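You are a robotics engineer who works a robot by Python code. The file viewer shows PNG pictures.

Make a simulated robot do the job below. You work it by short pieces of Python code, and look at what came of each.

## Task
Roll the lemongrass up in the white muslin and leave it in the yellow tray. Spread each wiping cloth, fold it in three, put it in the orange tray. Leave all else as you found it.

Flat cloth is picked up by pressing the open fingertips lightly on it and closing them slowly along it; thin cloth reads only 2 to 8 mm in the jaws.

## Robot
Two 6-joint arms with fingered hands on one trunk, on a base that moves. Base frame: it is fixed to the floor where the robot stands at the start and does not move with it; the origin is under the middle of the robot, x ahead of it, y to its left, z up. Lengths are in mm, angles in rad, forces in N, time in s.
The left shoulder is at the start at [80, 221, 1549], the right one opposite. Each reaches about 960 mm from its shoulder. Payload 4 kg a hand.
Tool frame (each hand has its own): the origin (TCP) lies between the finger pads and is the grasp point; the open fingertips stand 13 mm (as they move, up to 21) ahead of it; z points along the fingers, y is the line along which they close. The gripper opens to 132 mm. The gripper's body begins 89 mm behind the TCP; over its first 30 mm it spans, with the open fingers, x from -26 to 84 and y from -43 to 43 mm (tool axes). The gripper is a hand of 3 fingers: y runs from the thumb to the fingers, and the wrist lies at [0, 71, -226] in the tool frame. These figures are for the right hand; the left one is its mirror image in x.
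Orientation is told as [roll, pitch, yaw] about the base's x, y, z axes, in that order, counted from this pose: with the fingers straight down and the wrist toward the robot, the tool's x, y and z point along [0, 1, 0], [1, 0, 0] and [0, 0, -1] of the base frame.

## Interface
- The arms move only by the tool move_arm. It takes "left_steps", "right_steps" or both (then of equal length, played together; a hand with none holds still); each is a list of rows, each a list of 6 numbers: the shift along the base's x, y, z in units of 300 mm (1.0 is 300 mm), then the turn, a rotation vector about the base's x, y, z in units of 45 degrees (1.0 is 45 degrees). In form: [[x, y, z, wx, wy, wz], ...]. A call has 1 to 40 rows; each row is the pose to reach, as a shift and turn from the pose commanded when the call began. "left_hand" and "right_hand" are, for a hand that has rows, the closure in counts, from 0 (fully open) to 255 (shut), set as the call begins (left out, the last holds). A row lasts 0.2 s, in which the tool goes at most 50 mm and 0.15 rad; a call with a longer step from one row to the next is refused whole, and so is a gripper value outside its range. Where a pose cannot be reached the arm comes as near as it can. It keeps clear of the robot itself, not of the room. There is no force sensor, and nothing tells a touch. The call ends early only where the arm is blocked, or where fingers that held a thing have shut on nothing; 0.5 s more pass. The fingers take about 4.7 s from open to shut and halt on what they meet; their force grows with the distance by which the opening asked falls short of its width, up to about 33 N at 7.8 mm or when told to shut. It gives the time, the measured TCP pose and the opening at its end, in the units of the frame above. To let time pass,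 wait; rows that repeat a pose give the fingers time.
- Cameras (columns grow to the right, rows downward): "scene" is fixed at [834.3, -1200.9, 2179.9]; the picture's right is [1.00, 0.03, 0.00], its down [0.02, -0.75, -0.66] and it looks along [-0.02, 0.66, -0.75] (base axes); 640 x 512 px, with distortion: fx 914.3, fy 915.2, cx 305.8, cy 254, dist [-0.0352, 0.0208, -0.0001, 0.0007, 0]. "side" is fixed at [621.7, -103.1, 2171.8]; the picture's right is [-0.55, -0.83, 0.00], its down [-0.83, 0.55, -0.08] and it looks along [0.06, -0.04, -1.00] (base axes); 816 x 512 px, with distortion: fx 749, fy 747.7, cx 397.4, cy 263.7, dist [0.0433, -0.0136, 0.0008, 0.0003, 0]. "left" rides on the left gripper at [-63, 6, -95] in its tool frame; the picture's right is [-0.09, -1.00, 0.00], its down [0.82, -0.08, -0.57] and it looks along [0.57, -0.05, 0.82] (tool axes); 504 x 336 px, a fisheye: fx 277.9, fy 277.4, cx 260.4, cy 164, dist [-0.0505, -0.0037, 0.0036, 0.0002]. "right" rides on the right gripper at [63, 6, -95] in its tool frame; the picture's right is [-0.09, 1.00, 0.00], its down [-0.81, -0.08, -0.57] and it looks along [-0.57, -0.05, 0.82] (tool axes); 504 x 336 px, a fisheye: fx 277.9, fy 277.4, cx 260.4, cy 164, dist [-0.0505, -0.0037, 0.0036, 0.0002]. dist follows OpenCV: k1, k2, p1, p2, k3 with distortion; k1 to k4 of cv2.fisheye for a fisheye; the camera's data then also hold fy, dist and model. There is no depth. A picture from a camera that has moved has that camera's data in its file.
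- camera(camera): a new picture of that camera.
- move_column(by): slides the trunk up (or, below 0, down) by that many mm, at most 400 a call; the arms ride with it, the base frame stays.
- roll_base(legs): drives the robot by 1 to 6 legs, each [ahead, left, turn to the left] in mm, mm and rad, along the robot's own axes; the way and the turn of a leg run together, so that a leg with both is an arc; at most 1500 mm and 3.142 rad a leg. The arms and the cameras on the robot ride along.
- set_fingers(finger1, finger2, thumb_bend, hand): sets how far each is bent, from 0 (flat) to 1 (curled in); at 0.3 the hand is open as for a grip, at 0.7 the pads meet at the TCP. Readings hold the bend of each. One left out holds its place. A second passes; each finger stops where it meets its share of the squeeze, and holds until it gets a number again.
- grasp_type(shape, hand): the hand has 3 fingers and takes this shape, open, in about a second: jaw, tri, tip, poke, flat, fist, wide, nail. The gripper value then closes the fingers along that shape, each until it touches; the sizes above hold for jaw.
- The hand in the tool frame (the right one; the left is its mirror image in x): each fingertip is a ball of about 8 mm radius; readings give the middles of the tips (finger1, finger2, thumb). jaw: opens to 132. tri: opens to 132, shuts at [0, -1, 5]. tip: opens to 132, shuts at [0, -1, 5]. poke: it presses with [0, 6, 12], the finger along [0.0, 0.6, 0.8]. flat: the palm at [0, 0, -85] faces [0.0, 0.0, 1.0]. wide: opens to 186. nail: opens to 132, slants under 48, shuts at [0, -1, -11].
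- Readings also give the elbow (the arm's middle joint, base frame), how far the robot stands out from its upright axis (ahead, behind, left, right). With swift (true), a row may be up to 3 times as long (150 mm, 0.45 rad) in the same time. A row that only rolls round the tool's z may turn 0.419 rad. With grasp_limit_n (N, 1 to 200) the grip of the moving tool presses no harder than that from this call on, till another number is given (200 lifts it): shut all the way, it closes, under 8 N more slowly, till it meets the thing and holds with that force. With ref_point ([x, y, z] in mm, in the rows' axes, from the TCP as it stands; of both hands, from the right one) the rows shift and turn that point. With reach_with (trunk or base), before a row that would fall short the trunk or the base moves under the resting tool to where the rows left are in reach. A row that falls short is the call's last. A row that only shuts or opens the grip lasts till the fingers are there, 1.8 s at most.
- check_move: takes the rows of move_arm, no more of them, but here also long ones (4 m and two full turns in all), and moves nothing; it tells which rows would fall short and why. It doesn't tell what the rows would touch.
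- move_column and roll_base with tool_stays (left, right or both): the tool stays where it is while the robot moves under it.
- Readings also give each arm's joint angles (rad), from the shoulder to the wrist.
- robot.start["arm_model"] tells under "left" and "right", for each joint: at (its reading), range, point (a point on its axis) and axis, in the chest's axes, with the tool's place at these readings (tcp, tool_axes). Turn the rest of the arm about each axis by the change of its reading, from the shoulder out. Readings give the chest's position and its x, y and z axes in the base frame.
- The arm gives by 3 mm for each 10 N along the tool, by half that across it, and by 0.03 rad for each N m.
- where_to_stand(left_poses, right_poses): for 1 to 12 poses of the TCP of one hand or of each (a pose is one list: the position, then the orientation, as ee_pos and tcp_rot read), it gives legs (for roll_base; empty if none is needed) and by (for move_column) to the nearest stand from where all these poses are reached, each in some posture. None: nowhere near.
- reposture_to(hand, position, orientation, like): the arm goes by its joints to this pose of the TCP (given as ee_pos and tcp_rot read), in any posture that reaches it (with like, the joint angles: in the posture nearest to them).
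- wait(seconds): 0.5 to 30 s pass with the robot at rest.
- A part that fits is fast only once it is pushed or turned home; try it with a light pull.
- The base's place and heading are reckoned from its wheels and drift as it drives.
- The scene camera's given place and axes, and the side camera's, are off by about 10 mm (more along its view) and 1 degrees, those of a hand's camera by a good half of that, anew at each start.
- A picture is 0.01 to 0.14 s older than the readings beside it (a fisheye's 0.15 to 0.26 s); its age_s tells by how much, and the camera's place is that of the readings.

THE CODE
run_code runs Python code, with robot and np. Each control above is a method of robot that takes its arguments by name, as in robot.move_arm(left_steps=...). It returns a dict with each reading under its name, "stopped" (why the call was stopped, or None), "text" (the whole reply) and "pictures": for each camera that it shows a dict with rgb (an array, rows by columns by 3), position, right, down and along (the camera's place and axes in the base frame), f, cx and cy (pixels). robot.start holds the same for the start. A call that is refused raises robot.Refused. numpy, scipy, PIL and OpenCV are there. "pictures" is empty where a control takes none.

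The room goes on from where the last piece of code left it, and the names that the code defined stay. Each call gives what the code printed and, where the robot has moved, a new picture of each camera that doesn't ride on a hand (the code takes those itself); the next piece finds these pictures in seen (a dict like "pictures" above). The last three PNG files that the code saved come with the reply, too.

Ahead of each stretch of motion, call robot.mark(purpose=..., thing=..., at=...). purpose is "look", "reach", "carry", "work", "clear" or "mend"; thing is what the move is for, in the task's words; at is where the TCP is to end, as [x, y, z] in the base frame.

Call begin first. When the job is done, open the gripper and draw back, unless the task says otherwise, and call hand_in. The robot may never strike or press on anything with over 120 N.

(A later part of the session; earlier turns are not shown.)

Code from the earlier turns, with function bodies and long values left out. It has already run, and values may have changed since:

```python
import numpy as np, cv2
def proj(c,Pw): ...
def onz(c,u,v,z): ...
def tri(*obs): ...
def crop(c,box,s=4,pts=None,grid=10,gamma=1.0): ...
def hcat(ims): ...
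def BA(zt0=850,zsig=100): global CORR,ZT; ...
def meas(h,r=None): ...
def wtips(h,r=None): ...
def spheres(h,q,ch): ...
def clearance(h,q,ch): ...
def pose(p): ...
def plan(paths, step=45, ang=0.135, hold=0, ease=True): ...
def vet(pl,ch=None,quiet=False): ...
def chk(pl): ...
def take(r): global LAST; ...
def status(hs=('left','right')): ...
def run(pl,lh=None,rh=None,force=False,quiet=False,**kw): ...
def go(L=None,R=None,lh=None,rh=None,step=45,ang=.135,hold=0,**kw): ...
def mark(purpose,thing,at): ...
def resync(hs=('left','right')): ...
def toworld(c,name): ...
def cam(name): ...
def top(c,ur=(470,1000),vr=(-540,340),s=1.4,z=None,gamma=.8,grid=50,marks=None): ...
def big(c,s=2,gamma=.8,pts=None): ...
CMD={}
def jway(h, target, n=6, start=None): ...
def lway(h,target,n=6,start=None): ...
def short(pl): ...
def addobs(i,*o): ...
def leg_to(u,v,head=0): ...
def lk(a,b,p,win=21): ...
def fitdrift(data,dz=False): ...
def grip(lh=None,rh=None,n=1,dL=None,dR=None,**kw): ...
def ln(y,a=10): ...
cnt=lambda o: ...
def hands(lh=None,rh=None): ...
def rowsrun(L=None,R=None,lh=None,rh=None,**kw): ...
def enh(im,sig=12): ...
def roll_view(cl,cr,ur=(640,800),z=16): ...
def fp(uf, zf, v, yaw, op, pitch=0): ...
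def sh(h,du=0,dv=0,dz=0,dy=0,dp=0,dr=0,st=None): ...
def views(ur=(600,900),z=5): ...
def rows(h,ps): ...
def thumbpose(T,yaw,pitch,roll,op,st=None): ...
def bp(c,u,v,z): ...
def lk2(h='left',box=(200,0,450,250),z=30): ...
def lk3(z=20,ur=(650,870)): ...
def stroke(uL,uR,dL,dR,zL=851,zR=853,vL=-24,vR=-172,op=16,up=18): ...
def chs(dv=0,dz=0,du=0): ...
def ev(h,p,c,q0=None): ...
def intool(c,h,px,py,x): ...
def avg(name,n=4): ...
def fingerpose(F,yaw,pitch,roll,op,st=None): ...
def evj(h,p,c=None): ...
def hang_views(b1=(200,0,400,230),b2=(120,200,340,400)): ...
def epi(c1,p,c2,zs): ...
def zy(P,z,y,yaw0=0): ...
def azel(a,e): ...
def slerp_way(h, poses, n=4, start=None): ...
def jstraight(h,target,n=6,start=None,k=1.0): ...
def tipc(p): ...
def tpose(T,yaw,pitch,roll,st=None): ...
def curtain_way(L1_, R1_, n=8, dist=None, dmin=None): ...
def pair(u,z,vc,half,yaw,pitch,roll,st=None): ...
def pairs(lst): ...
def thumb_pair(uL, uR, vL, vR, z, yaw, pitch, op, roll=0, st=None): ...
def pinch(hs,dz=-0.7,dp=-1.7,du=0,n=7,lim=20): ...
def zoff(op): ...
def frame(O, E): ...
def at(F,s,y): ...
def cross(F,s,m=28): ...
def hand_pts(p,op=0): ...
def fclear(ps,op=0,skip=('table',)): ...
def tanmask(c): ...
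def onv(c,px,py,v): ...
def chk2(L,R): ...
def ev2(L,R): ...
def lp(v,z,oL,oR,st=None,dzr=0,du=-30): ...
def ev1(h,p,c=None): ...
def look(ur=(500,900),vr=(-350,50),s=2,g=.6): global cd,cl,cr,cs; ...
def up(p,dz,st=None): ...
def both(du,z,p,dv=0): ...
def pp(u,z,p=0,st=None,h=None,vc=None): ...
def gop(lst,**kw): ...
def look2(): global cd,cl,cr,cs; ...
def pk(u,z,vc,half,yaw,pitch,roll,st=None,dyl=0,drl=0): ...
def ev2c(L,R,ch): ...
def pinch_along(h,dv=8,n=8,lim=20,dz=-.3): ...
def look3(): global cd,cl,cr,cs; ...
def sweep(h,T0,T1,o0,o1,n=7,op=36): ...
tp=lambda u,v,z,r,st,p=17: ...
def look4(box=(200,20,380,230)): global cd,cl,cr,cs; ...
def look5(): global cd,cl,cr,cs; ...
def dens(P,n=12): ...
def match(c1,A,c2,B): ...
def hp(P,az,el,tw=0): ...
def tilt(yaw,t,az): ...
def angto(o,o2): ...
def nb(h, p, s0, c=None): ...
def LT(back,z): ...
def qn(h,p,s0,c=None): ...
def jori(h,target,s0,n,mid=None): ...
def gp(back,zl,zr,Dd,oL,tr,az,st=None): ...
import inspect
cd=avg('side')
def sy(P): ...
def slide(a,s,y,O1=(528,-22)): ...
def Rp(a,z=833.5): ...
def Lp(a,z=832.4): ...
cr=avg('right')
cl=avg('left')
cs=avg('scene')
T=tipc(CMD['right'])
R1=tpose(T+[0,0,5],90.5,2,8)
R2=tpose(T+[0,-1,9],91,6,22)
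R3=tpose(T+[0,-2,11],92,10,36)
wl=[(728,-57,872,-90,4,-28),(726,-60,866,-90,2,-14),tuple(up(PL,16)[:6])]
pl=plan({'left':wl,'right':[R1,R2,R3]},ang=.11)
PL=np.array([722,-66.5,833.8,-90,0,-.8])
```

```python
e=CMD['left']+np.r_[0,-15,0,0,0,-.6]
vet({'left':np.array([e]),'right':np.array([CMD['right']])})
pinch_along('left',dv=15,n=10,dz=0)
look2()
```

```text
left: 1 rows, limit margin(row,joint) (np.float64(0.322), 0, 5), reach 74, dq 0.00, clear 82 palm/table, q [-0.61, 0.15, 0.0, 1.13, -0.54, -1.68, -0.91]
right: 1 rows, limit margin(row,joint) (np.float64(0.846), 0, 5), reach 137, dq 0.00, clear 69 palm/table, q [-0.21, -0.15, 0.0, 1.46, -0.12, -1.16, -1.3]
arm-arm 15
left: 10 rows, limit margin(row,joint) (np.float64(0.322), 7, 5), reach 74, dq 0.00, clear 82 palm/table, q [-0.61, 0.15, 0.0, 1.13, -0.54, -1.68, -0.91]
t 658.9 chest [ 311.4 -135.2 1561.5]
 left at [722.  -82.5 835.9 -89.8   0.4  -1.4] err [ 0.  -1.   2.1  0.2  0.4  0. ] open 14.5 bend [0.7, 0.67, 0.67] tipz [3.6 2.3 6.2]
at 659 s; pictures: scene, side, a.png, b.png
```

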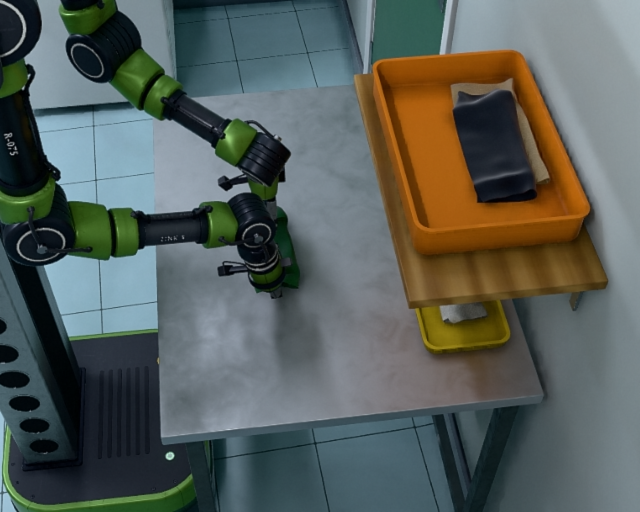

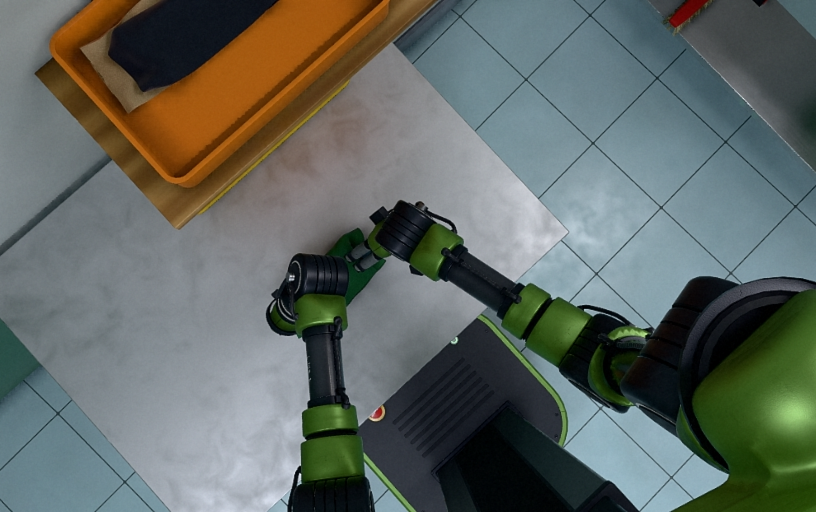

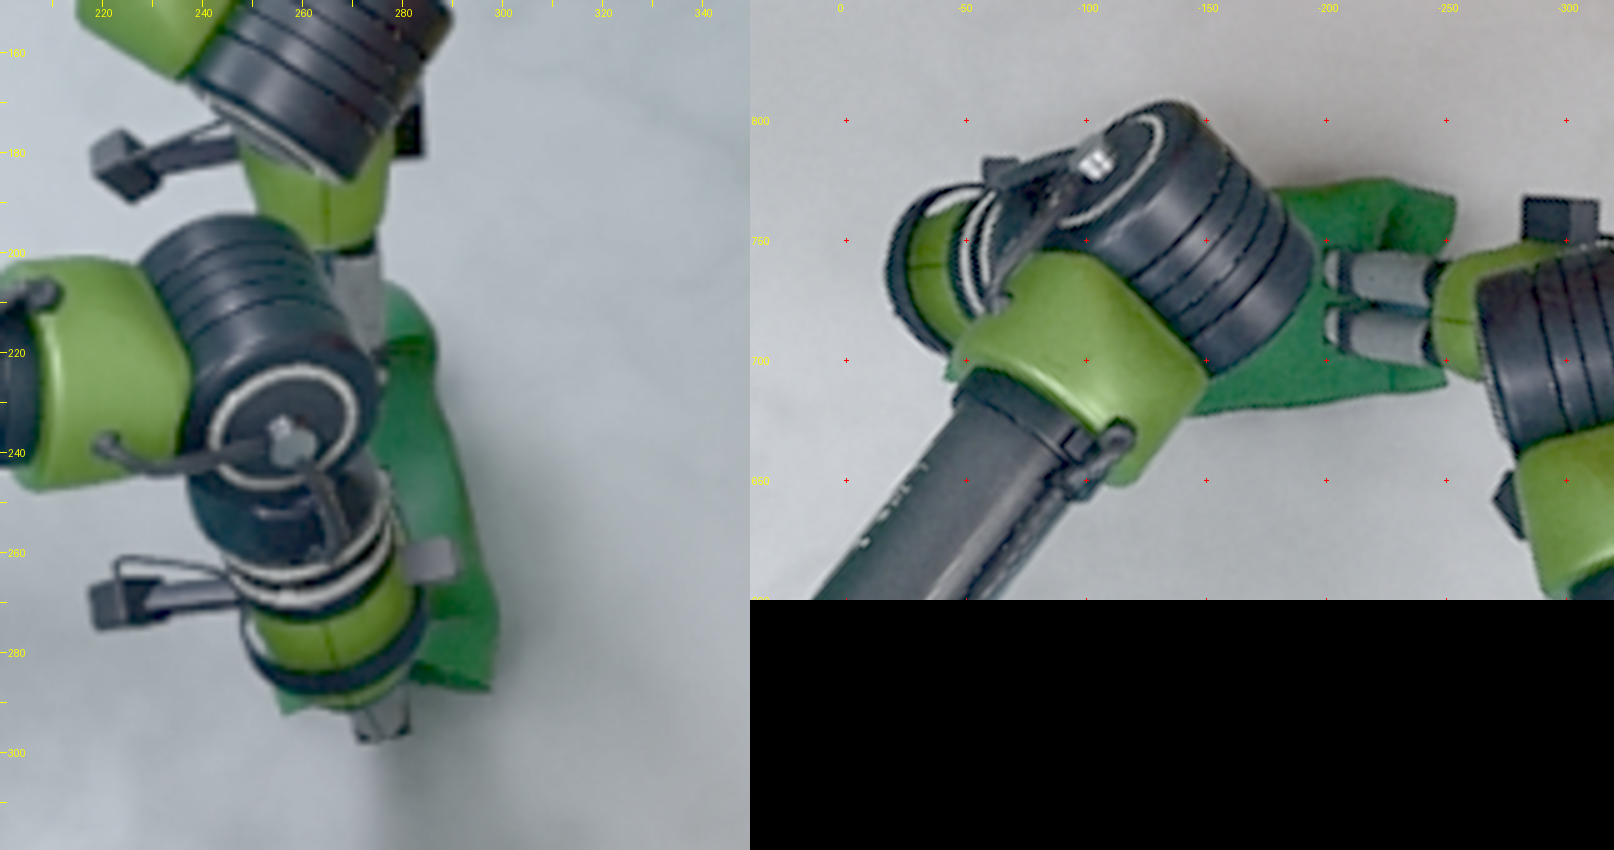

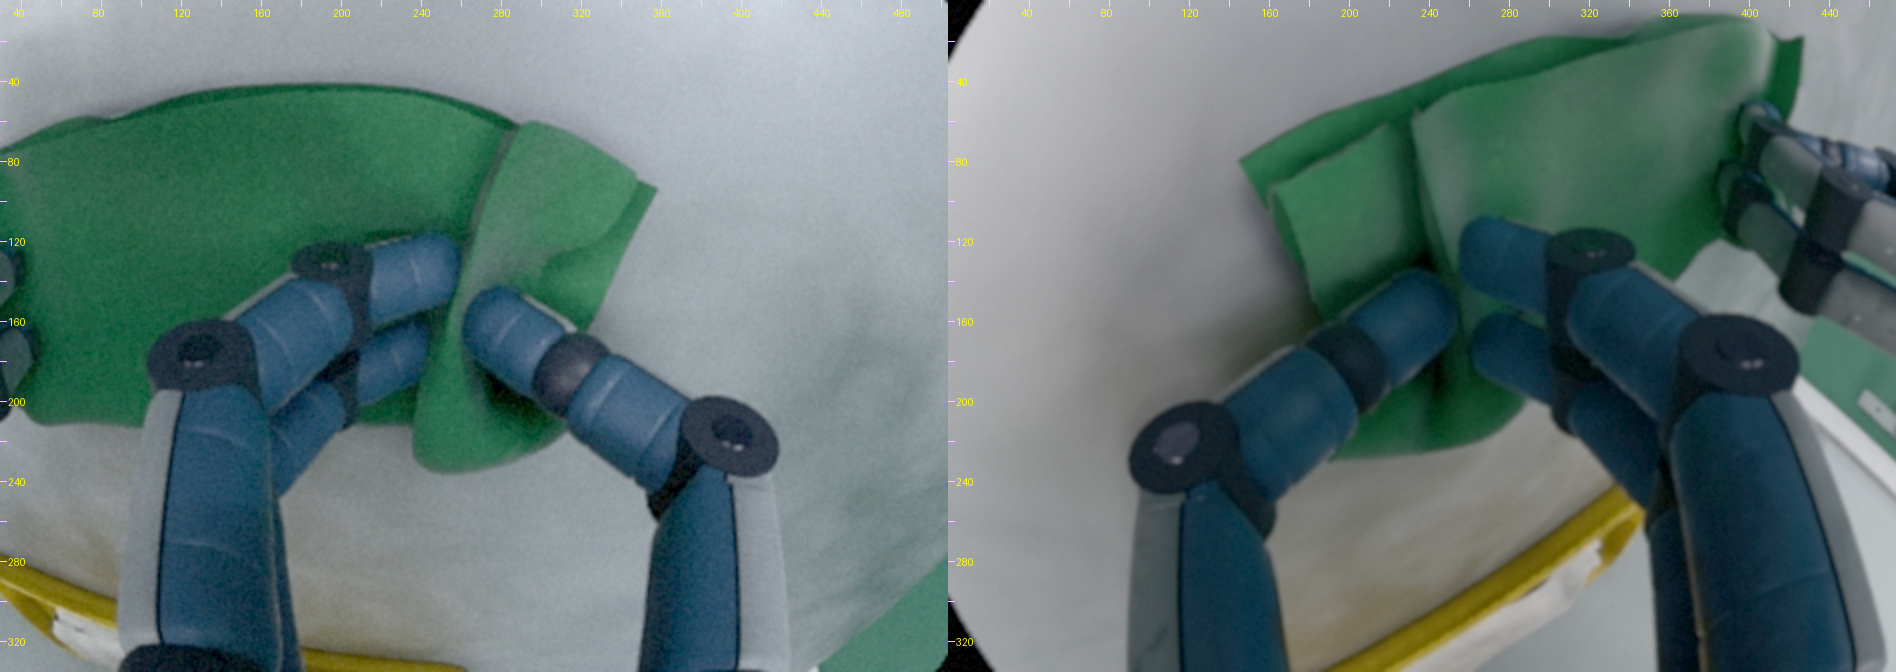

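```python
TL,TR=tipc(CMD['left']),tipc(CMD['right']);print(TL,TR)
vc0=(TL[1]+TR[1])/2;HF=(TL[1]-TR[1])/2
a=(tpose((722.5,vc0+HF,845),-90.5,3,-7,9),tpose((728,vc0-HF,848),92,10,35,9))
lst=[a,pk(725,868,vc0,HF,92,9,30,14,drl=-13),pk(728,915,vc0-3,HF,94,12,24,22)]
pl=plan({'left':[x for x,y in lst],'right':[y for x,y in lst]},step=35);vet(pl)
mark('carry','green wiping cloth',(975,-280,1185))
gop(lst)
look2()
```

```text
[722.  -81.6 828.8] [ 728.5 -215.9  840.4]
left: 6 rows, limit margin(row,joint) (np.float64(0.335), 0, 5), reach 91, dq 0.14, clear 90 palm/table, q [-0.46, -0.16, 0.0, 1.73, -0.36, -1.49, -1.08]
right: 6 rows, limit margin(row,joint) (np.float64(0.551), 5, 5), reach 140, dq 0.08, clear 73 palm/table, q [-0.36, -0.19, 0.0, 1.76, -0.35, -1.46, -1.18]
arm-arm 23
left: 6 rows, limit margin(row,joint) (np.float64(0.335), 0, 5), reach 91, dq 0.14, clear 90 palm/table, q [-0.46, -0.16, 0.0, 1.73, -0.36, -1.49, -1.08]
right: 6 rows, limit margin(row,joint) (np.float64(0.551), 5, 5), reach 140, dq 0.08, clear 73 palm/table, q [-0.36, -0.19, 0.0, 1.76, -0.35, -1.46, -1.18]
arm-arm 23
t 661.3 chest [ 311.3 -134.8 1561.4]
 left at [726.4 -82.7 920.2 -94.1  12.1 -24. ] err [-0.6 -0.1  0.7 -0.1  0.1  0. ] open 10.8 bend [0.7, 0.67, 0.68] tipz [87.5 93.9 88.1]
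 right at [ 725.1 -220.2  920.4   94.1   11.9   23.9] err [-1.9  0.7  0.9  0.1 -0.1 -0.1] open 1.8 bend [0.72, 0.71, 0.66] tipz [83.8 89.  81.8]
at 661 s; pictures: scene, side, a.png, b.png
```

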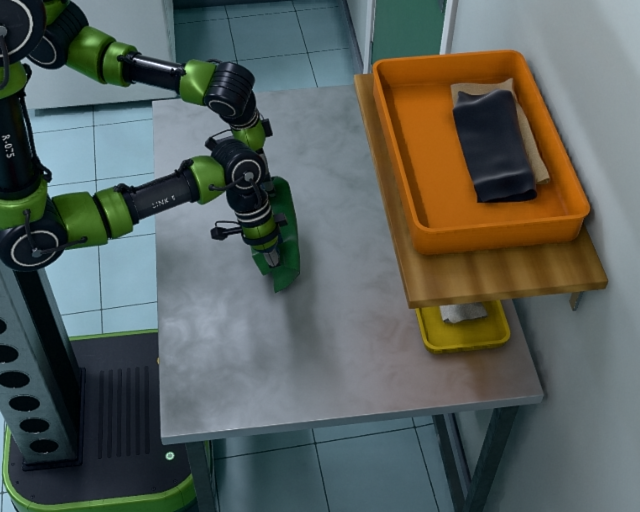

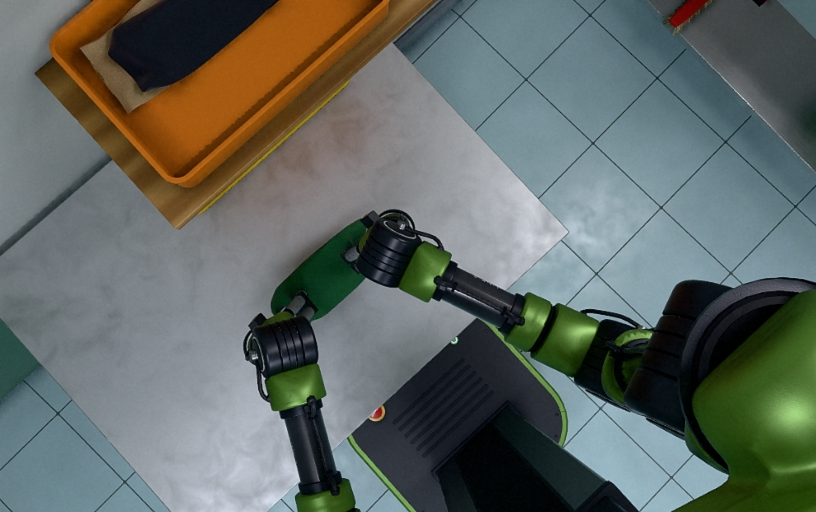

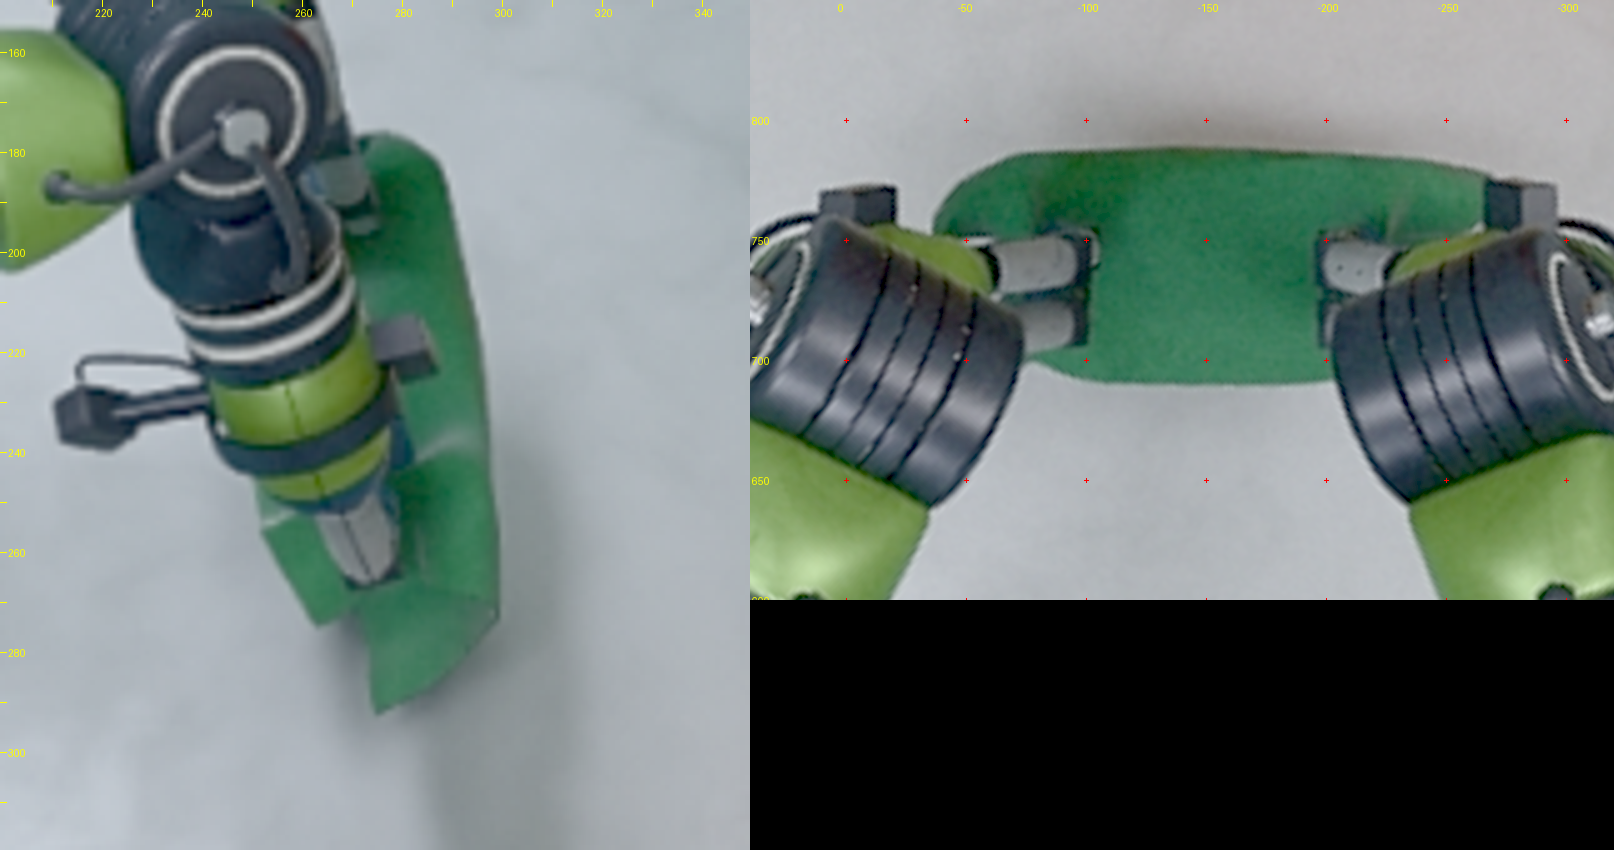

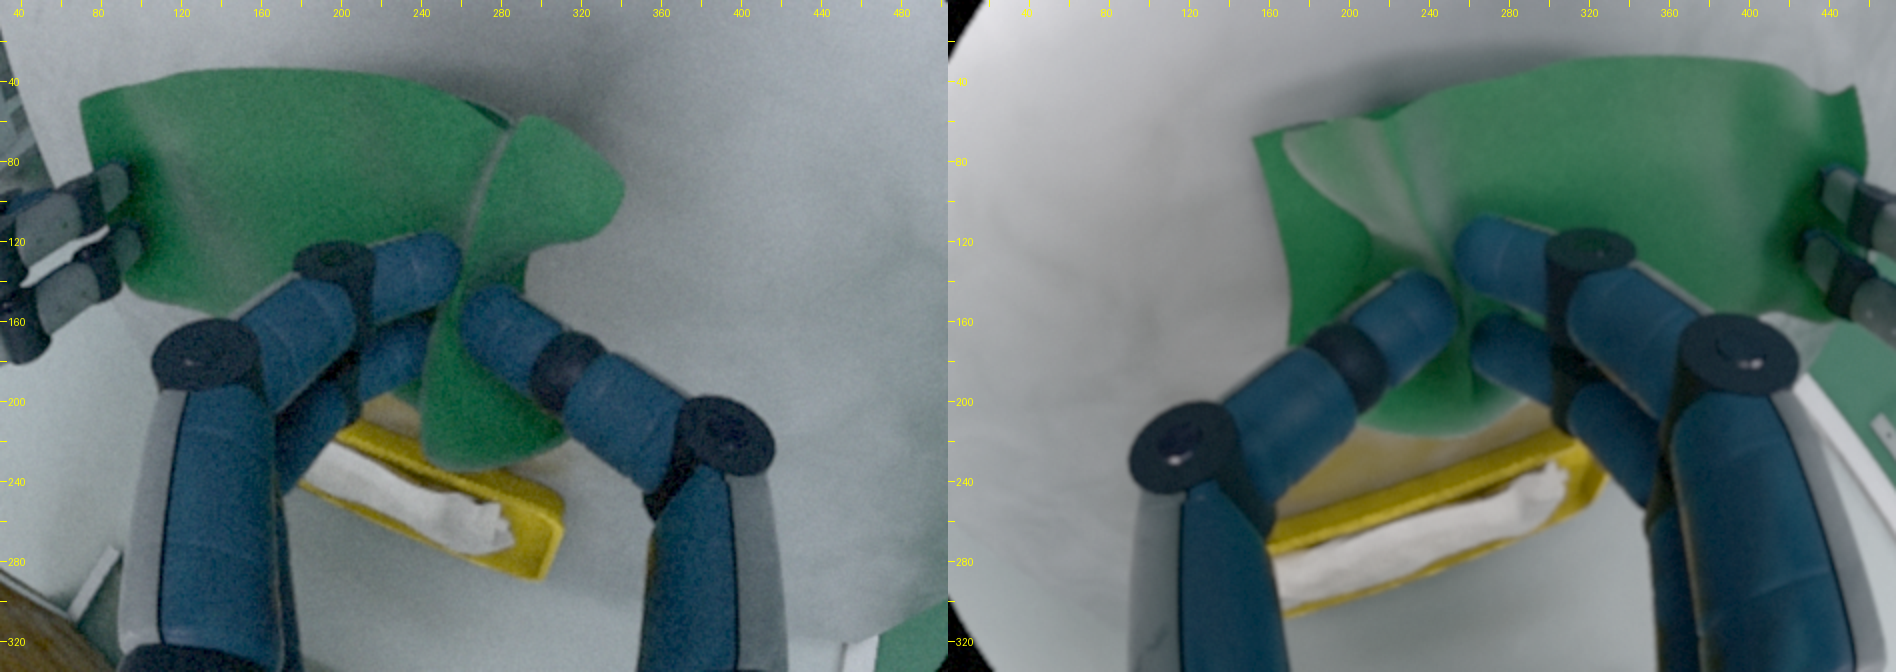

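```python
cr=avg('right');cs=avg('scene')
print(tri((cs,274.5,292.5),(cr,151,68)),tri((cs,263,275),(cr,151,68)),tri((cs,263,275),(cr,167,68)))
for z in (0,10,20,30):print(z,onz(cs,274.5,292.5,ZT+z))
hcat([crop(cs,(235,225,315,305),11,gamma=.7),crop(cr,(130,30,290,230),5,gamma=.7,pts=proj(cr,[onz(cs,274.5,292.5,ZT+z) for z in (0,10,20,30)]))]).save('a.png')
```

```text
(array([ 721.6, -257.6,  822.9]), [1.2, 1.2]) (array([ 700.5, -256. ,  874.3]), [3.2, 3.2]) (array([ 702.9, -249.5,  868.3]), [0.7, 0.7])
0 [ 722.7 -256.   821.9]
10 [ 722.2 -263.7  831.9]
20 [ 721.6 -271.4  841.9]
30 [ 721.1 -279.2  851.9]
at 661 s; pictures: a.png
```

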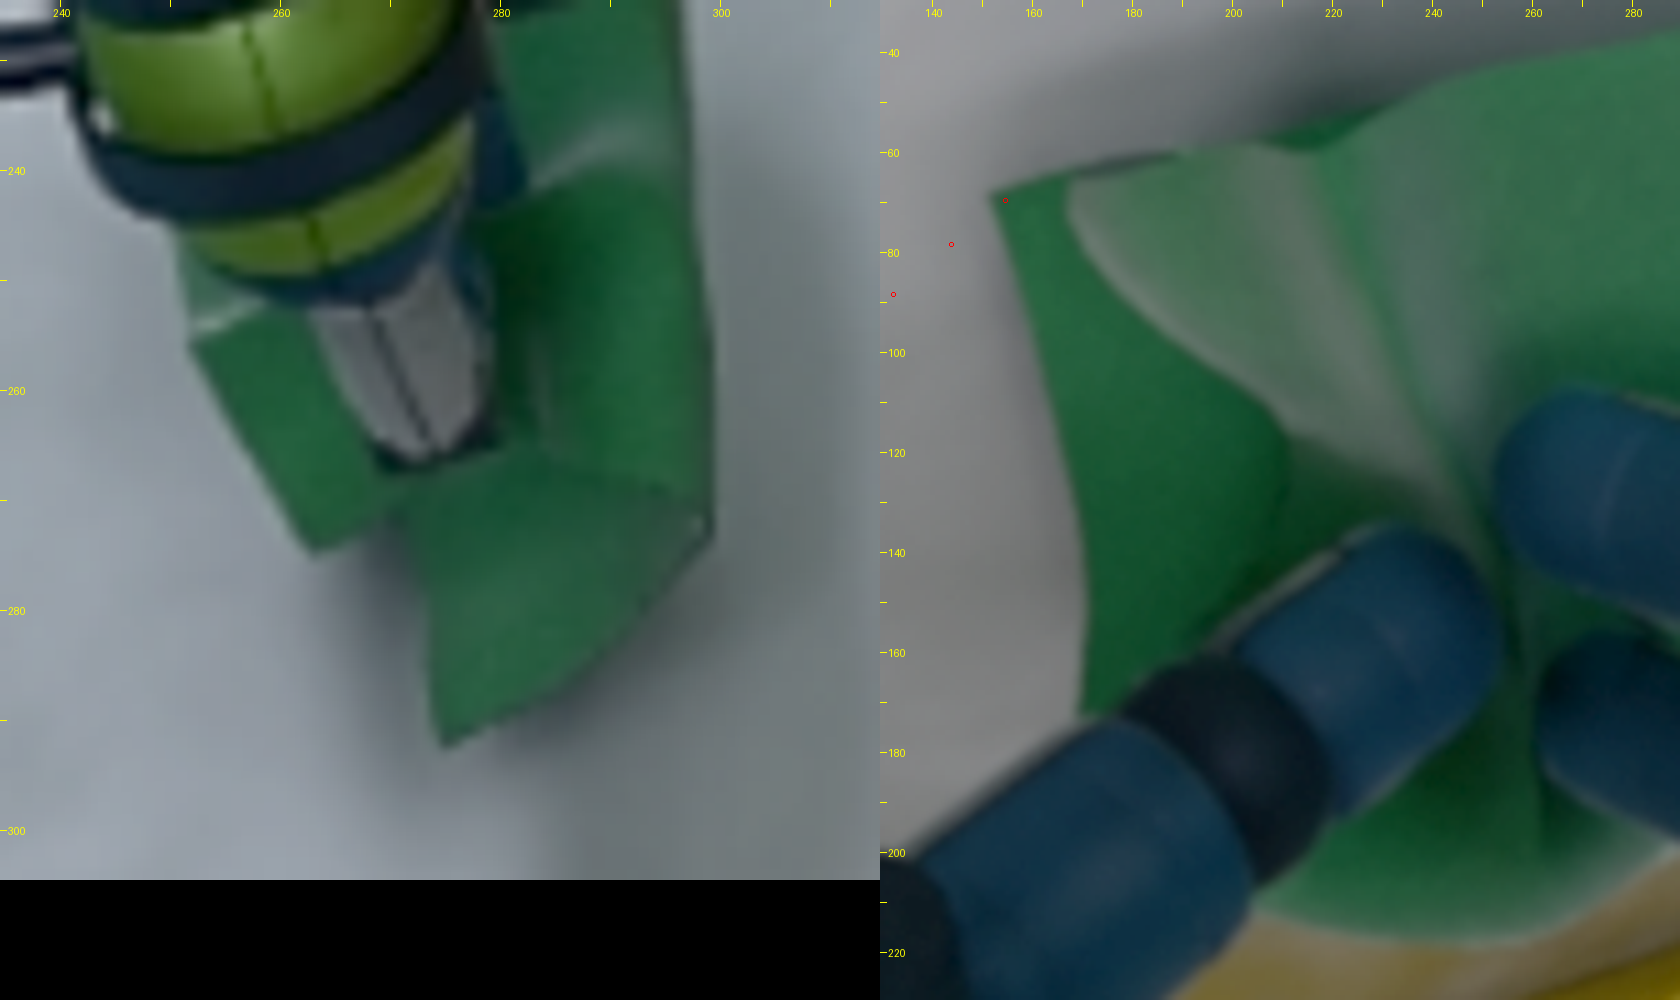

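```python
def two(u,zl,zr,vc,oL,oR,st,h=None,du=0):
    h=HF if h is None else h
    return tpose((u-du,vc+h,zl),*oL,st),tpose((u,vc-h,zr),*oR,st)
lst=[two(748,893,890,-146,(-94,12,-28),(93,10,20),16),two(770,866,859,-138,(-93,12,-34),(91,6,13),14,du=2),two(779,846,836,-133,(-92,12,-38),(90,2,6),9,du=4)]
pl=plan({'left':[x for x,y in lst],'right':[y for x,y in lst]},step=35);vet(pl)
print(hand_pts(pl['left'][-1],10)[:,2].min()-ZT,fclear(pl['left'],10),fclear(pl['right'],3))
mark('mend','green wiping cloth',lst[-1][1])
gop(lst)
def look2():
    global cs,cd,cl,cr
    cs=cam('scene');cd=cam('side');cl=cam('left');cr=cam('right')
    hcat([crop(cs,(220,150,370,320),5,gamma=.5),top(cd,(640,890),(-320,40),2.4,gamma=.5)]).save('a.png')
    hcat([crop(cl,(30,0,504,336),2,grid=20,gamma=.6),crop(cr,(0,0,474,336),2,grid=20,gamma=.6)]).save('b.png')
look2()
```

```text
left: 8 rows, limit margin(row,joint) (np.float64(0.57), 0, 5), reach 117, dq 0.06, clear 71 palm/table, q [-0.2, -0.05, 0.0, 1.37, -0.09, -1.13, -1.3]
right: 8 rows, limit margin(row,joint) (np.float64(0.44), 7, 5), reach 66, dq 0.10, clear 70 wrist/shelf, q [-0.48, 0.21, 0.0, 1.08, -0.53, -1.57, -1.0]
arm-arm 41
15.675775825545202 (np.float64(213.575714428954), 'shelf') (np.float64(215.03260207656166), 'shelf')
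left: 8 rows, limit margin(row,joint) (np.float64(0.57), 0, 5), reach 117, dq 0.06, clear 71 palm/table, q [-0.2, -0.05, 0.0, 1.37, -0.09, -1.13, -1.3]
right: 8 rows, limit margin(row,joint) (np.float64(0.44), 7, 5), reach 66, dq 0.10, clear 70 wrist/shelf, q [-0.48, 0.21, 0.0, 1.08, -0.53, -1.57, -1.0]
arm-arm 41
t 663.6 chest [ 312.3 -134.2 1561.4]
 left at [772.7 -63.  850.8 -92.1  12.2 -38.1] err [-1.4 -0.2  1.  -0.1  0.2 -0.1] open 10.8 bend [0.7, 0.67, 0.68] tipz [20.6 27.7 17.3]
 right at [ 777.  -199.3  841.7   90.     2.2    6.1] err [-1.8  1.3  0.7 -0.   0.2  0.1] open 2.1 bend [0.72, 0.72, 0.66] tipz [6.3 7.5 6.7]
at 664 s; pictures: scene, side, a.png, b.png
```

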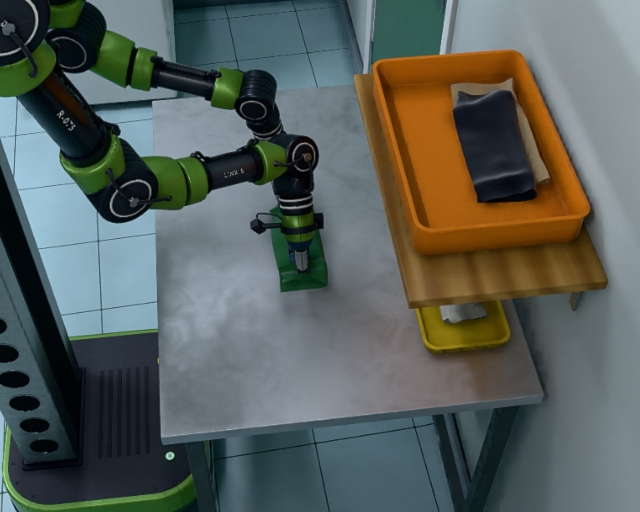

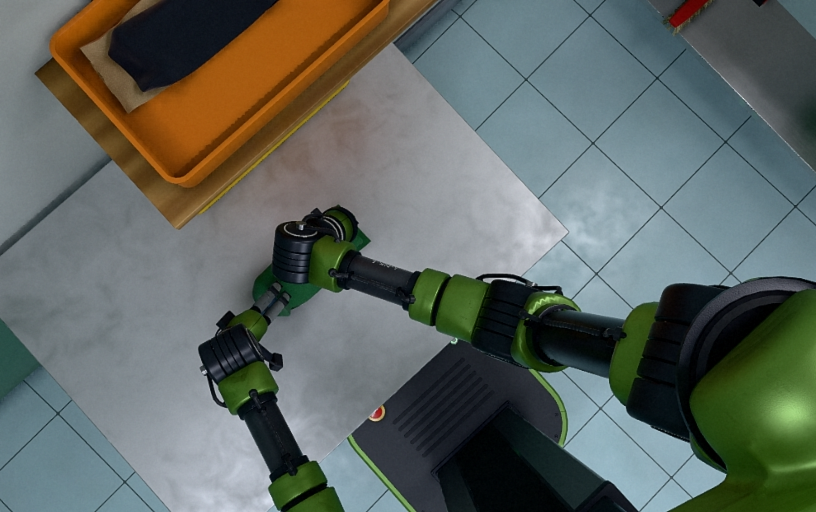

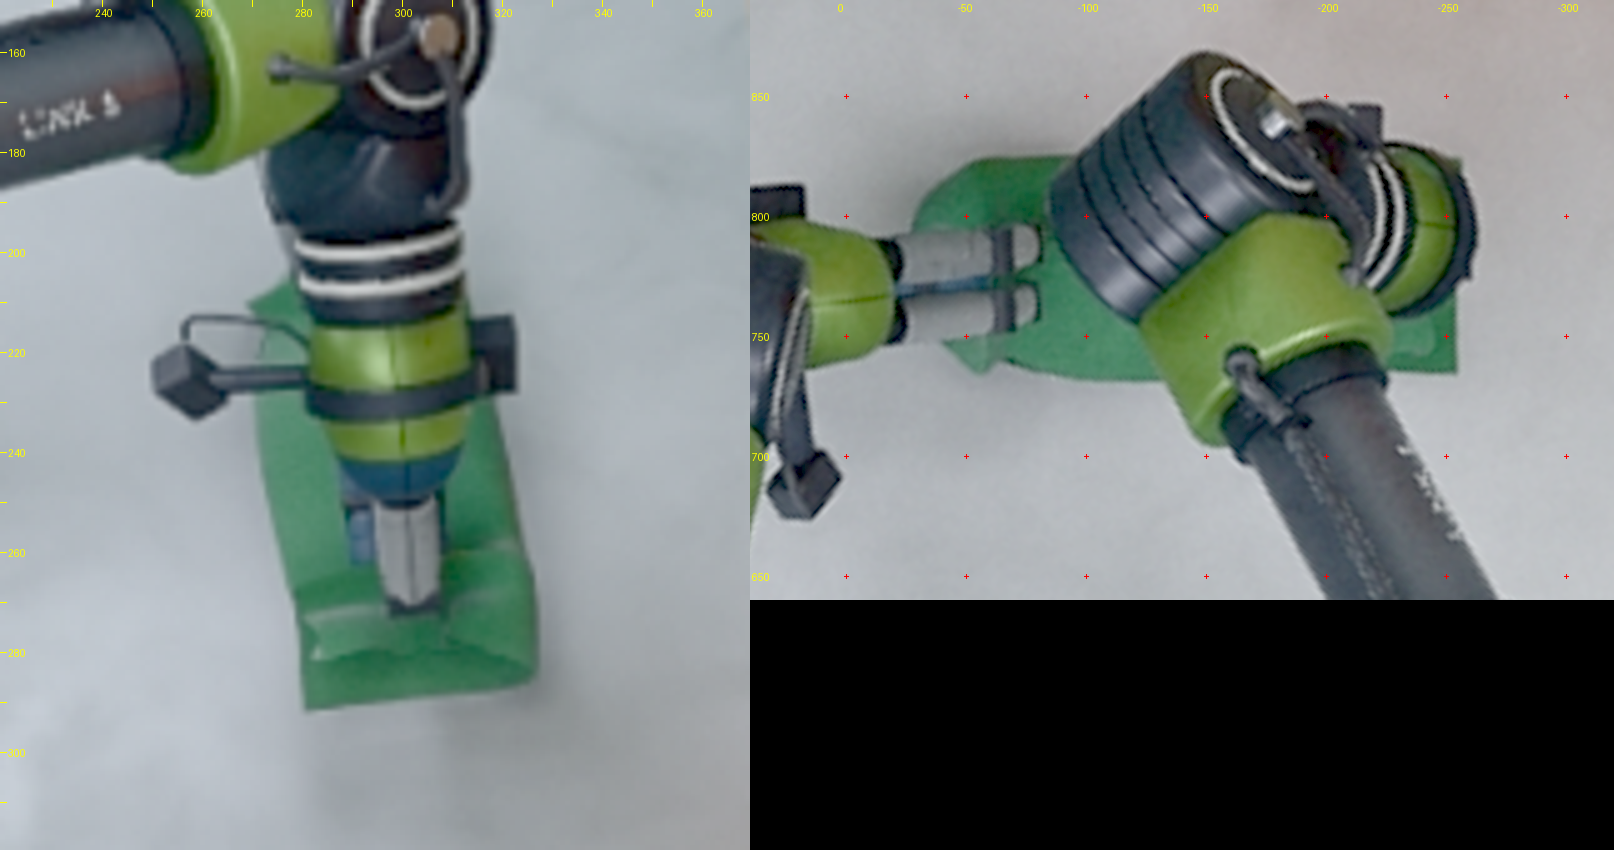

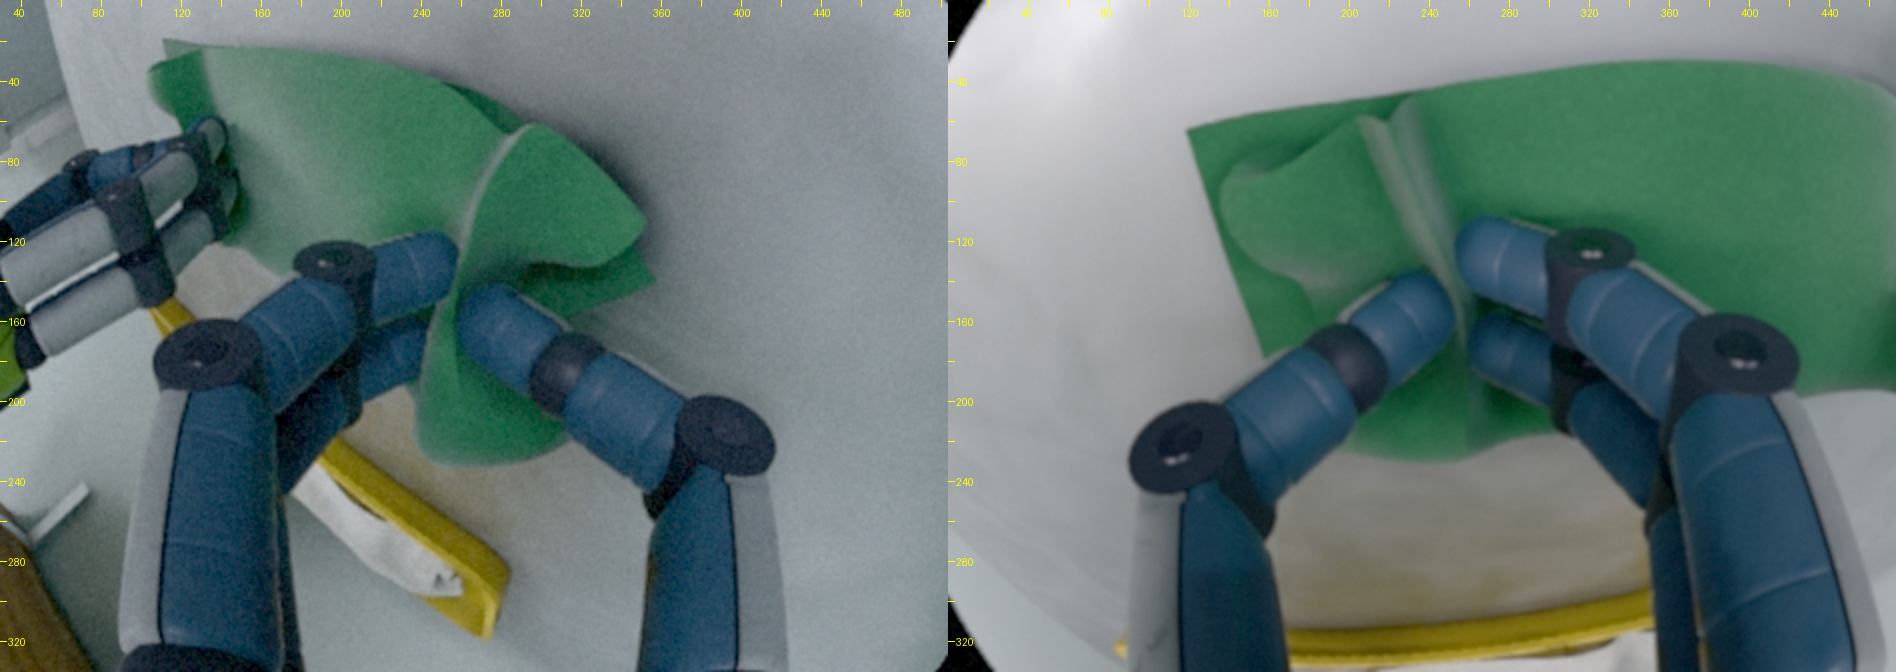

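```python
T0=wtips('right')[2]+[1.8,-1.3,-.7];print(T0)
OPN=52
n=10;ps=[]
for i in range(n):
    b=min(1,(i+1)/(n-1))
    ps.append(thumbpose(T0+np.array([0,-33*b,-2.0*min(1,3*b)]),90,2*(1-b),6+6*b,4+(OPN-4)*b))
pl={'right':np.array(ps)}
print(np.round(pl['right'][[0,4,-1]],1))
mark('mend','green wiping cloth',ps[-1])
run(pl,rh=cnt(OPN))
look2()
```

```text
[ 779.5 -214.8  835.9]
[[ 779.4 -205.7  841.2   90.     1.8    6.7]
 [ 779.4 -210.1  842.2   90.     0.9    9.3]
 [ 779.5 -214.8  845.5   90.     0.    12. ]]
right: 10 rows, limit margin(row,joint) (np.float64(0.446), 0, 5), reach 69, dq 0.01, clear 61 wrist/shelf, q [-0.39, 0.17, 0.0, 1.16, -0.45, -1.53, -1.12]
t 665.9 chest [ 312.5 -134.3 1561.4]
 right at [ 777.9 -213.6  846.5   89.8    0.    11.8] err [-1.7  1.2  1.  -0.2  0.  -0.2] open 51.5 bend [0.55, 0.54, 0.55] tipz [18.5 18.5  4.6]
at 666 s; pictures: scene, side, a.png, b.png
```

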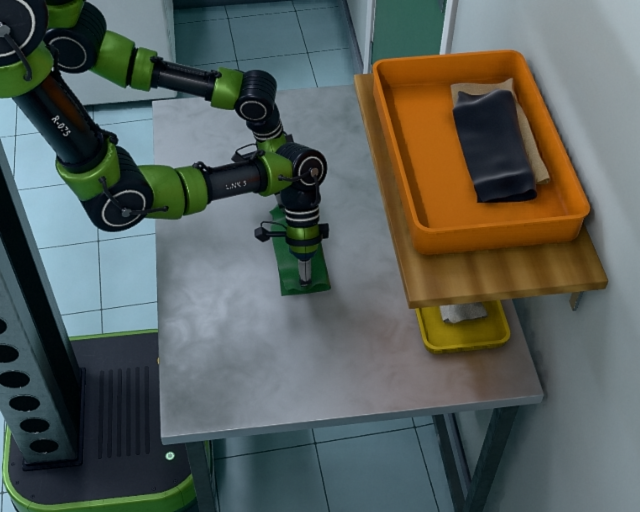

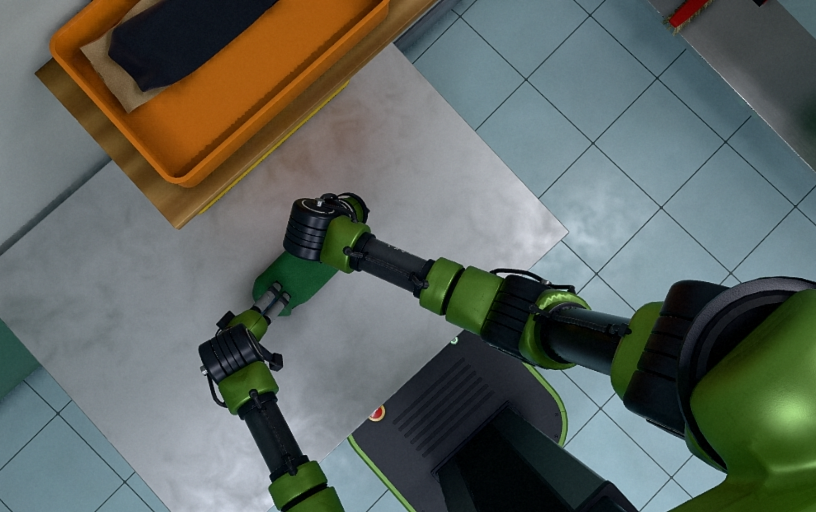

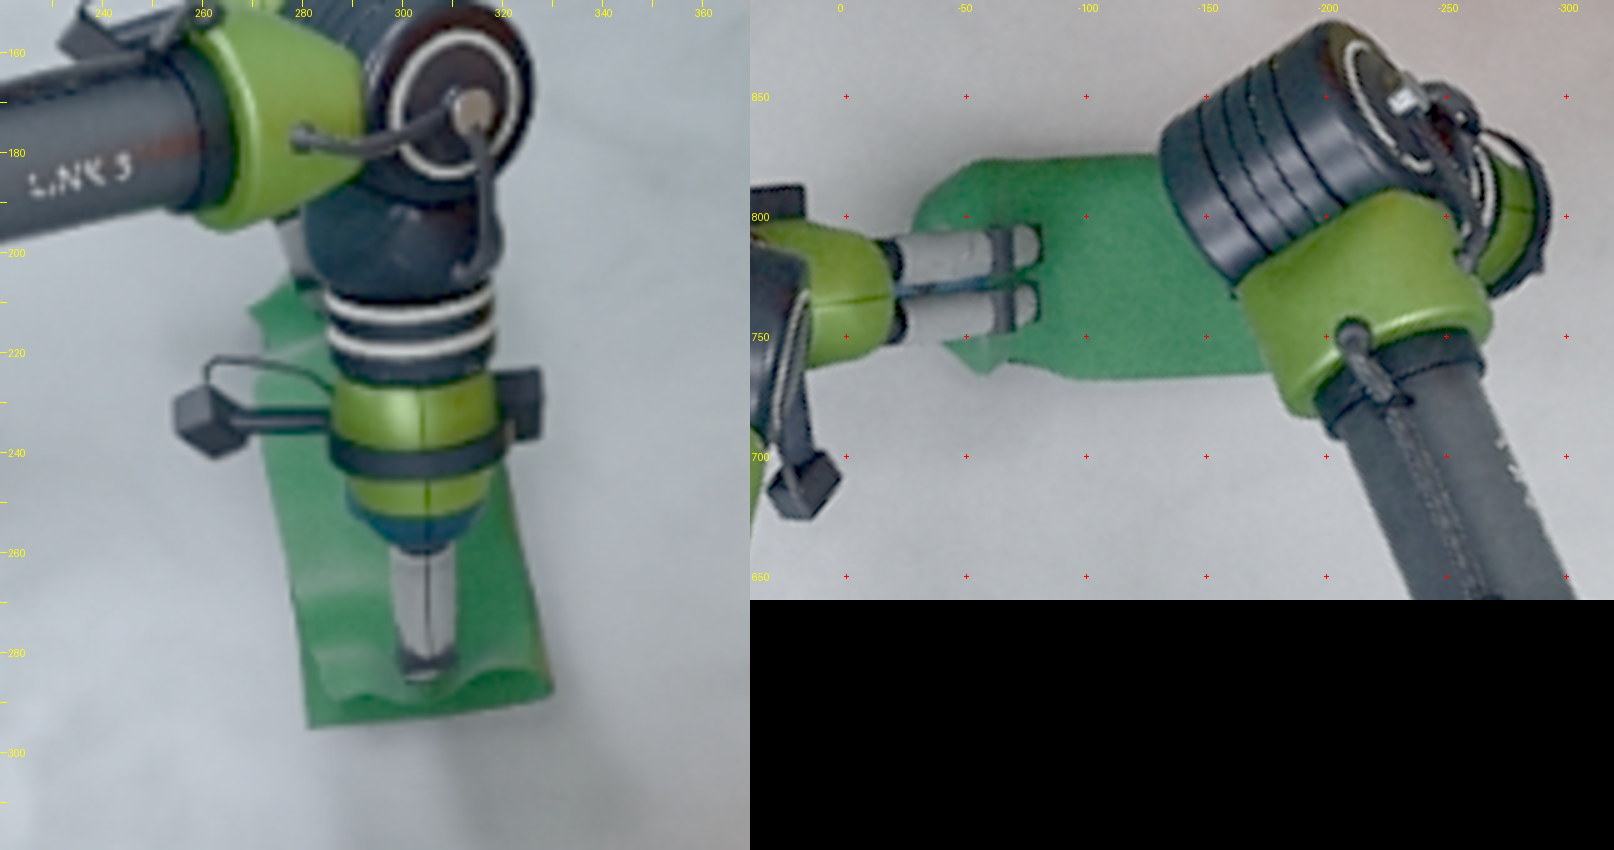

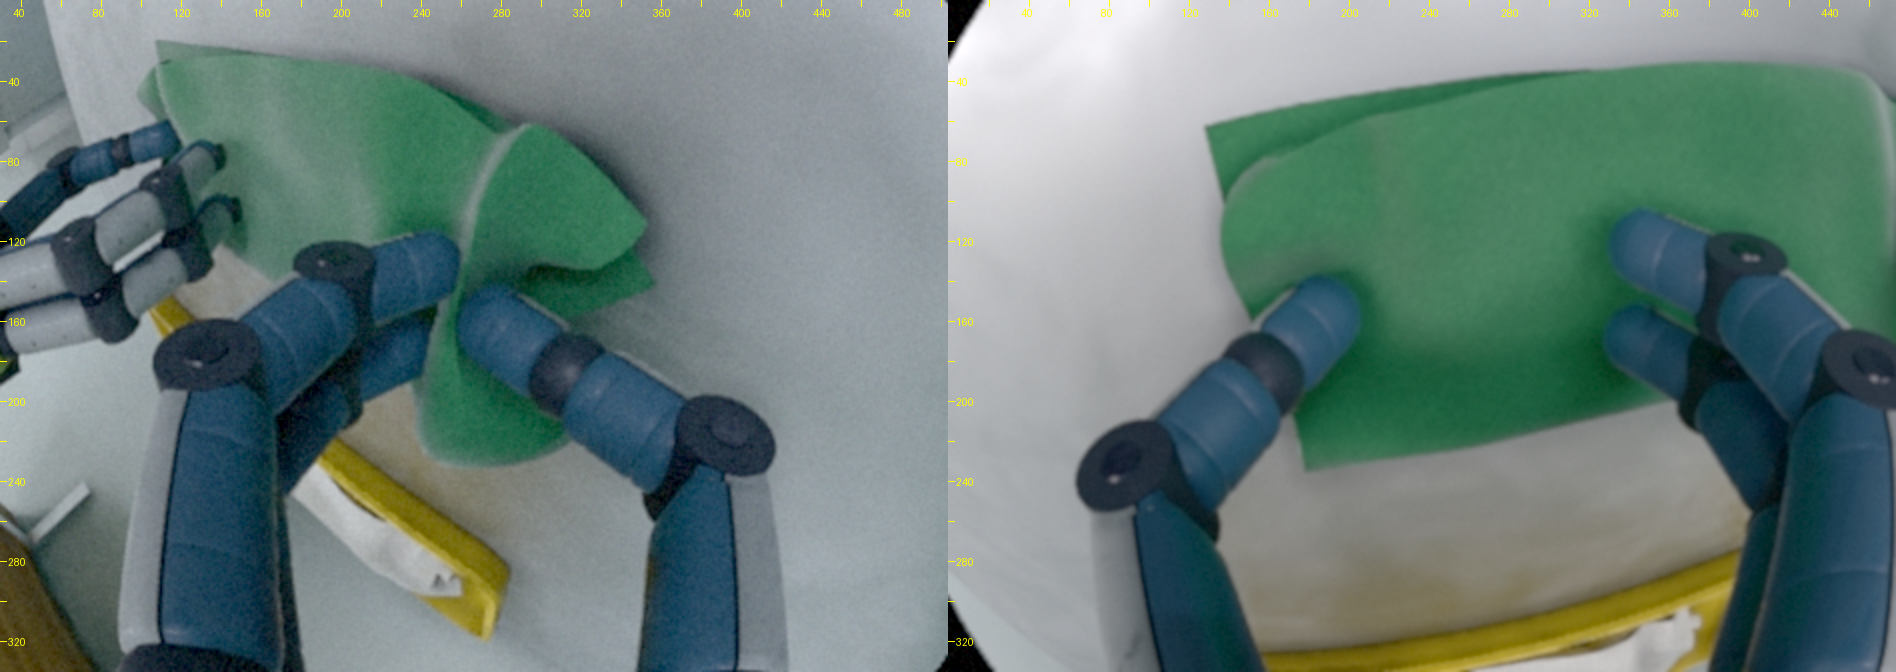

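```python
PR=np.array(thumbpose((780,-247.5,ZT+8),90,0,1.4,OPN)[:6]);print(PR);PR[2]=834.5
e=PR+np.r_[0,23,0,0,0,.6]
vet({'left':np.array([CMD['left']]*2),'right':np.array([PR,e])})
mid=thumbpose((780,-247.5,ZT+8+2.5),90,0,5,OPN)
mark('mend','green wiping cloth',PR)
go(R=[tuple(mid[:6])+(5,),tuple(PR)+(4,)],ang=.08)
```

```text
[ 780.  -212.9  835.2   90.     0.     1.4]
left: 2 rows, limit margin(row,joint) (np.float64(0.881), 0, 5), reach 118, dq 0.00, clear 71 palm/table, q [-0.2, -0.05, 0.0, 1.37, -0.09, -1.13, -1.3]
right: 2 rows, limit margin(row,joint) (np.float64(0.415), 1, 5), reach 46, dq 0.05, clear 66 wrist/shelf, q [-0.53, 0.3, 0.0, 0.93, -0.56, -1.59, -0.95]
arm-arm 21
right: 3 rows, limit margin(row,joint) (np.float64(0.418), 2, 5), reach 52, dq 0.07, clear 61 wrist/shelf, q [-0.49, 0.26, 0.0, 0.97, -0.58, -1.59, -0.99]
t 667.0 chest [ 311.8 -134.1 1561.5]
 right at [ 778.6 -211.7  837.    89.9    0.1    1. ] err [-1.4  1.2  2.5 -0.1  0.1 -0.4] open 50.6 bend [0.55, 0.54, 0.55] tipz [2.8 2.6 2.9]
at 667 s; pictures: scene, side
```

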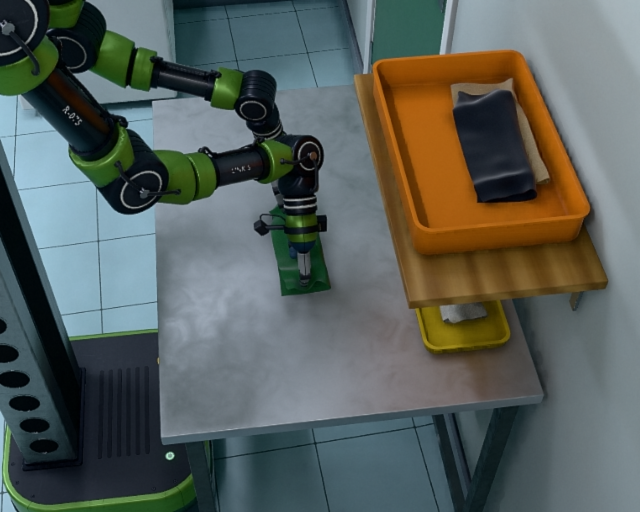

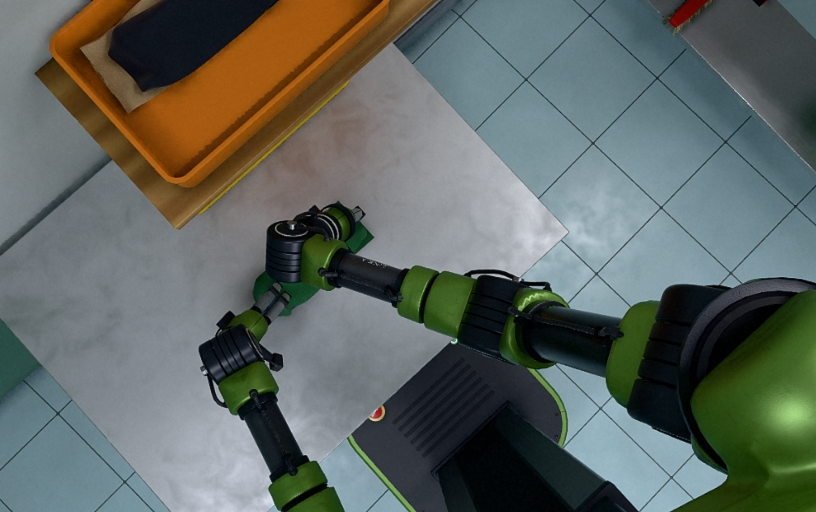

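```python
mark('mend','green wiping cloth',CMD['right']+np.r_[0,24,0,0,0,0])
pinch_along('right',dv=24,n=10,dz=-.4)
print(wtips('right'))
look2()
```

```text
right: 10 rows, limit margin(row,joint) (np.float64(0.417), 7, 5), reach 45, dq 0.01, clear 66 wrist/shelf, q [-0.53, 0.3, 0.0, 0.92, -0.56, -1.59, -0.95]
t 669.6 chest [ 311.6 -133.5 1561.5]
 right at [ 779.7 -186.2  837.7   90.     0.4    1.9] err [-0.3  2.7  3.6 -0.   0.4 -0.1] open 5.8 bend [0.68, 0.69, 0.66] tipz [2.5 2.  3.5]
[[ 767.4 -176.   832.3]
 [ 791.1 -178.1  831.8]
 [ 779.8 -203.1  833.3]]
at 670 s; pictures: scene, side, a.png, b.png
```

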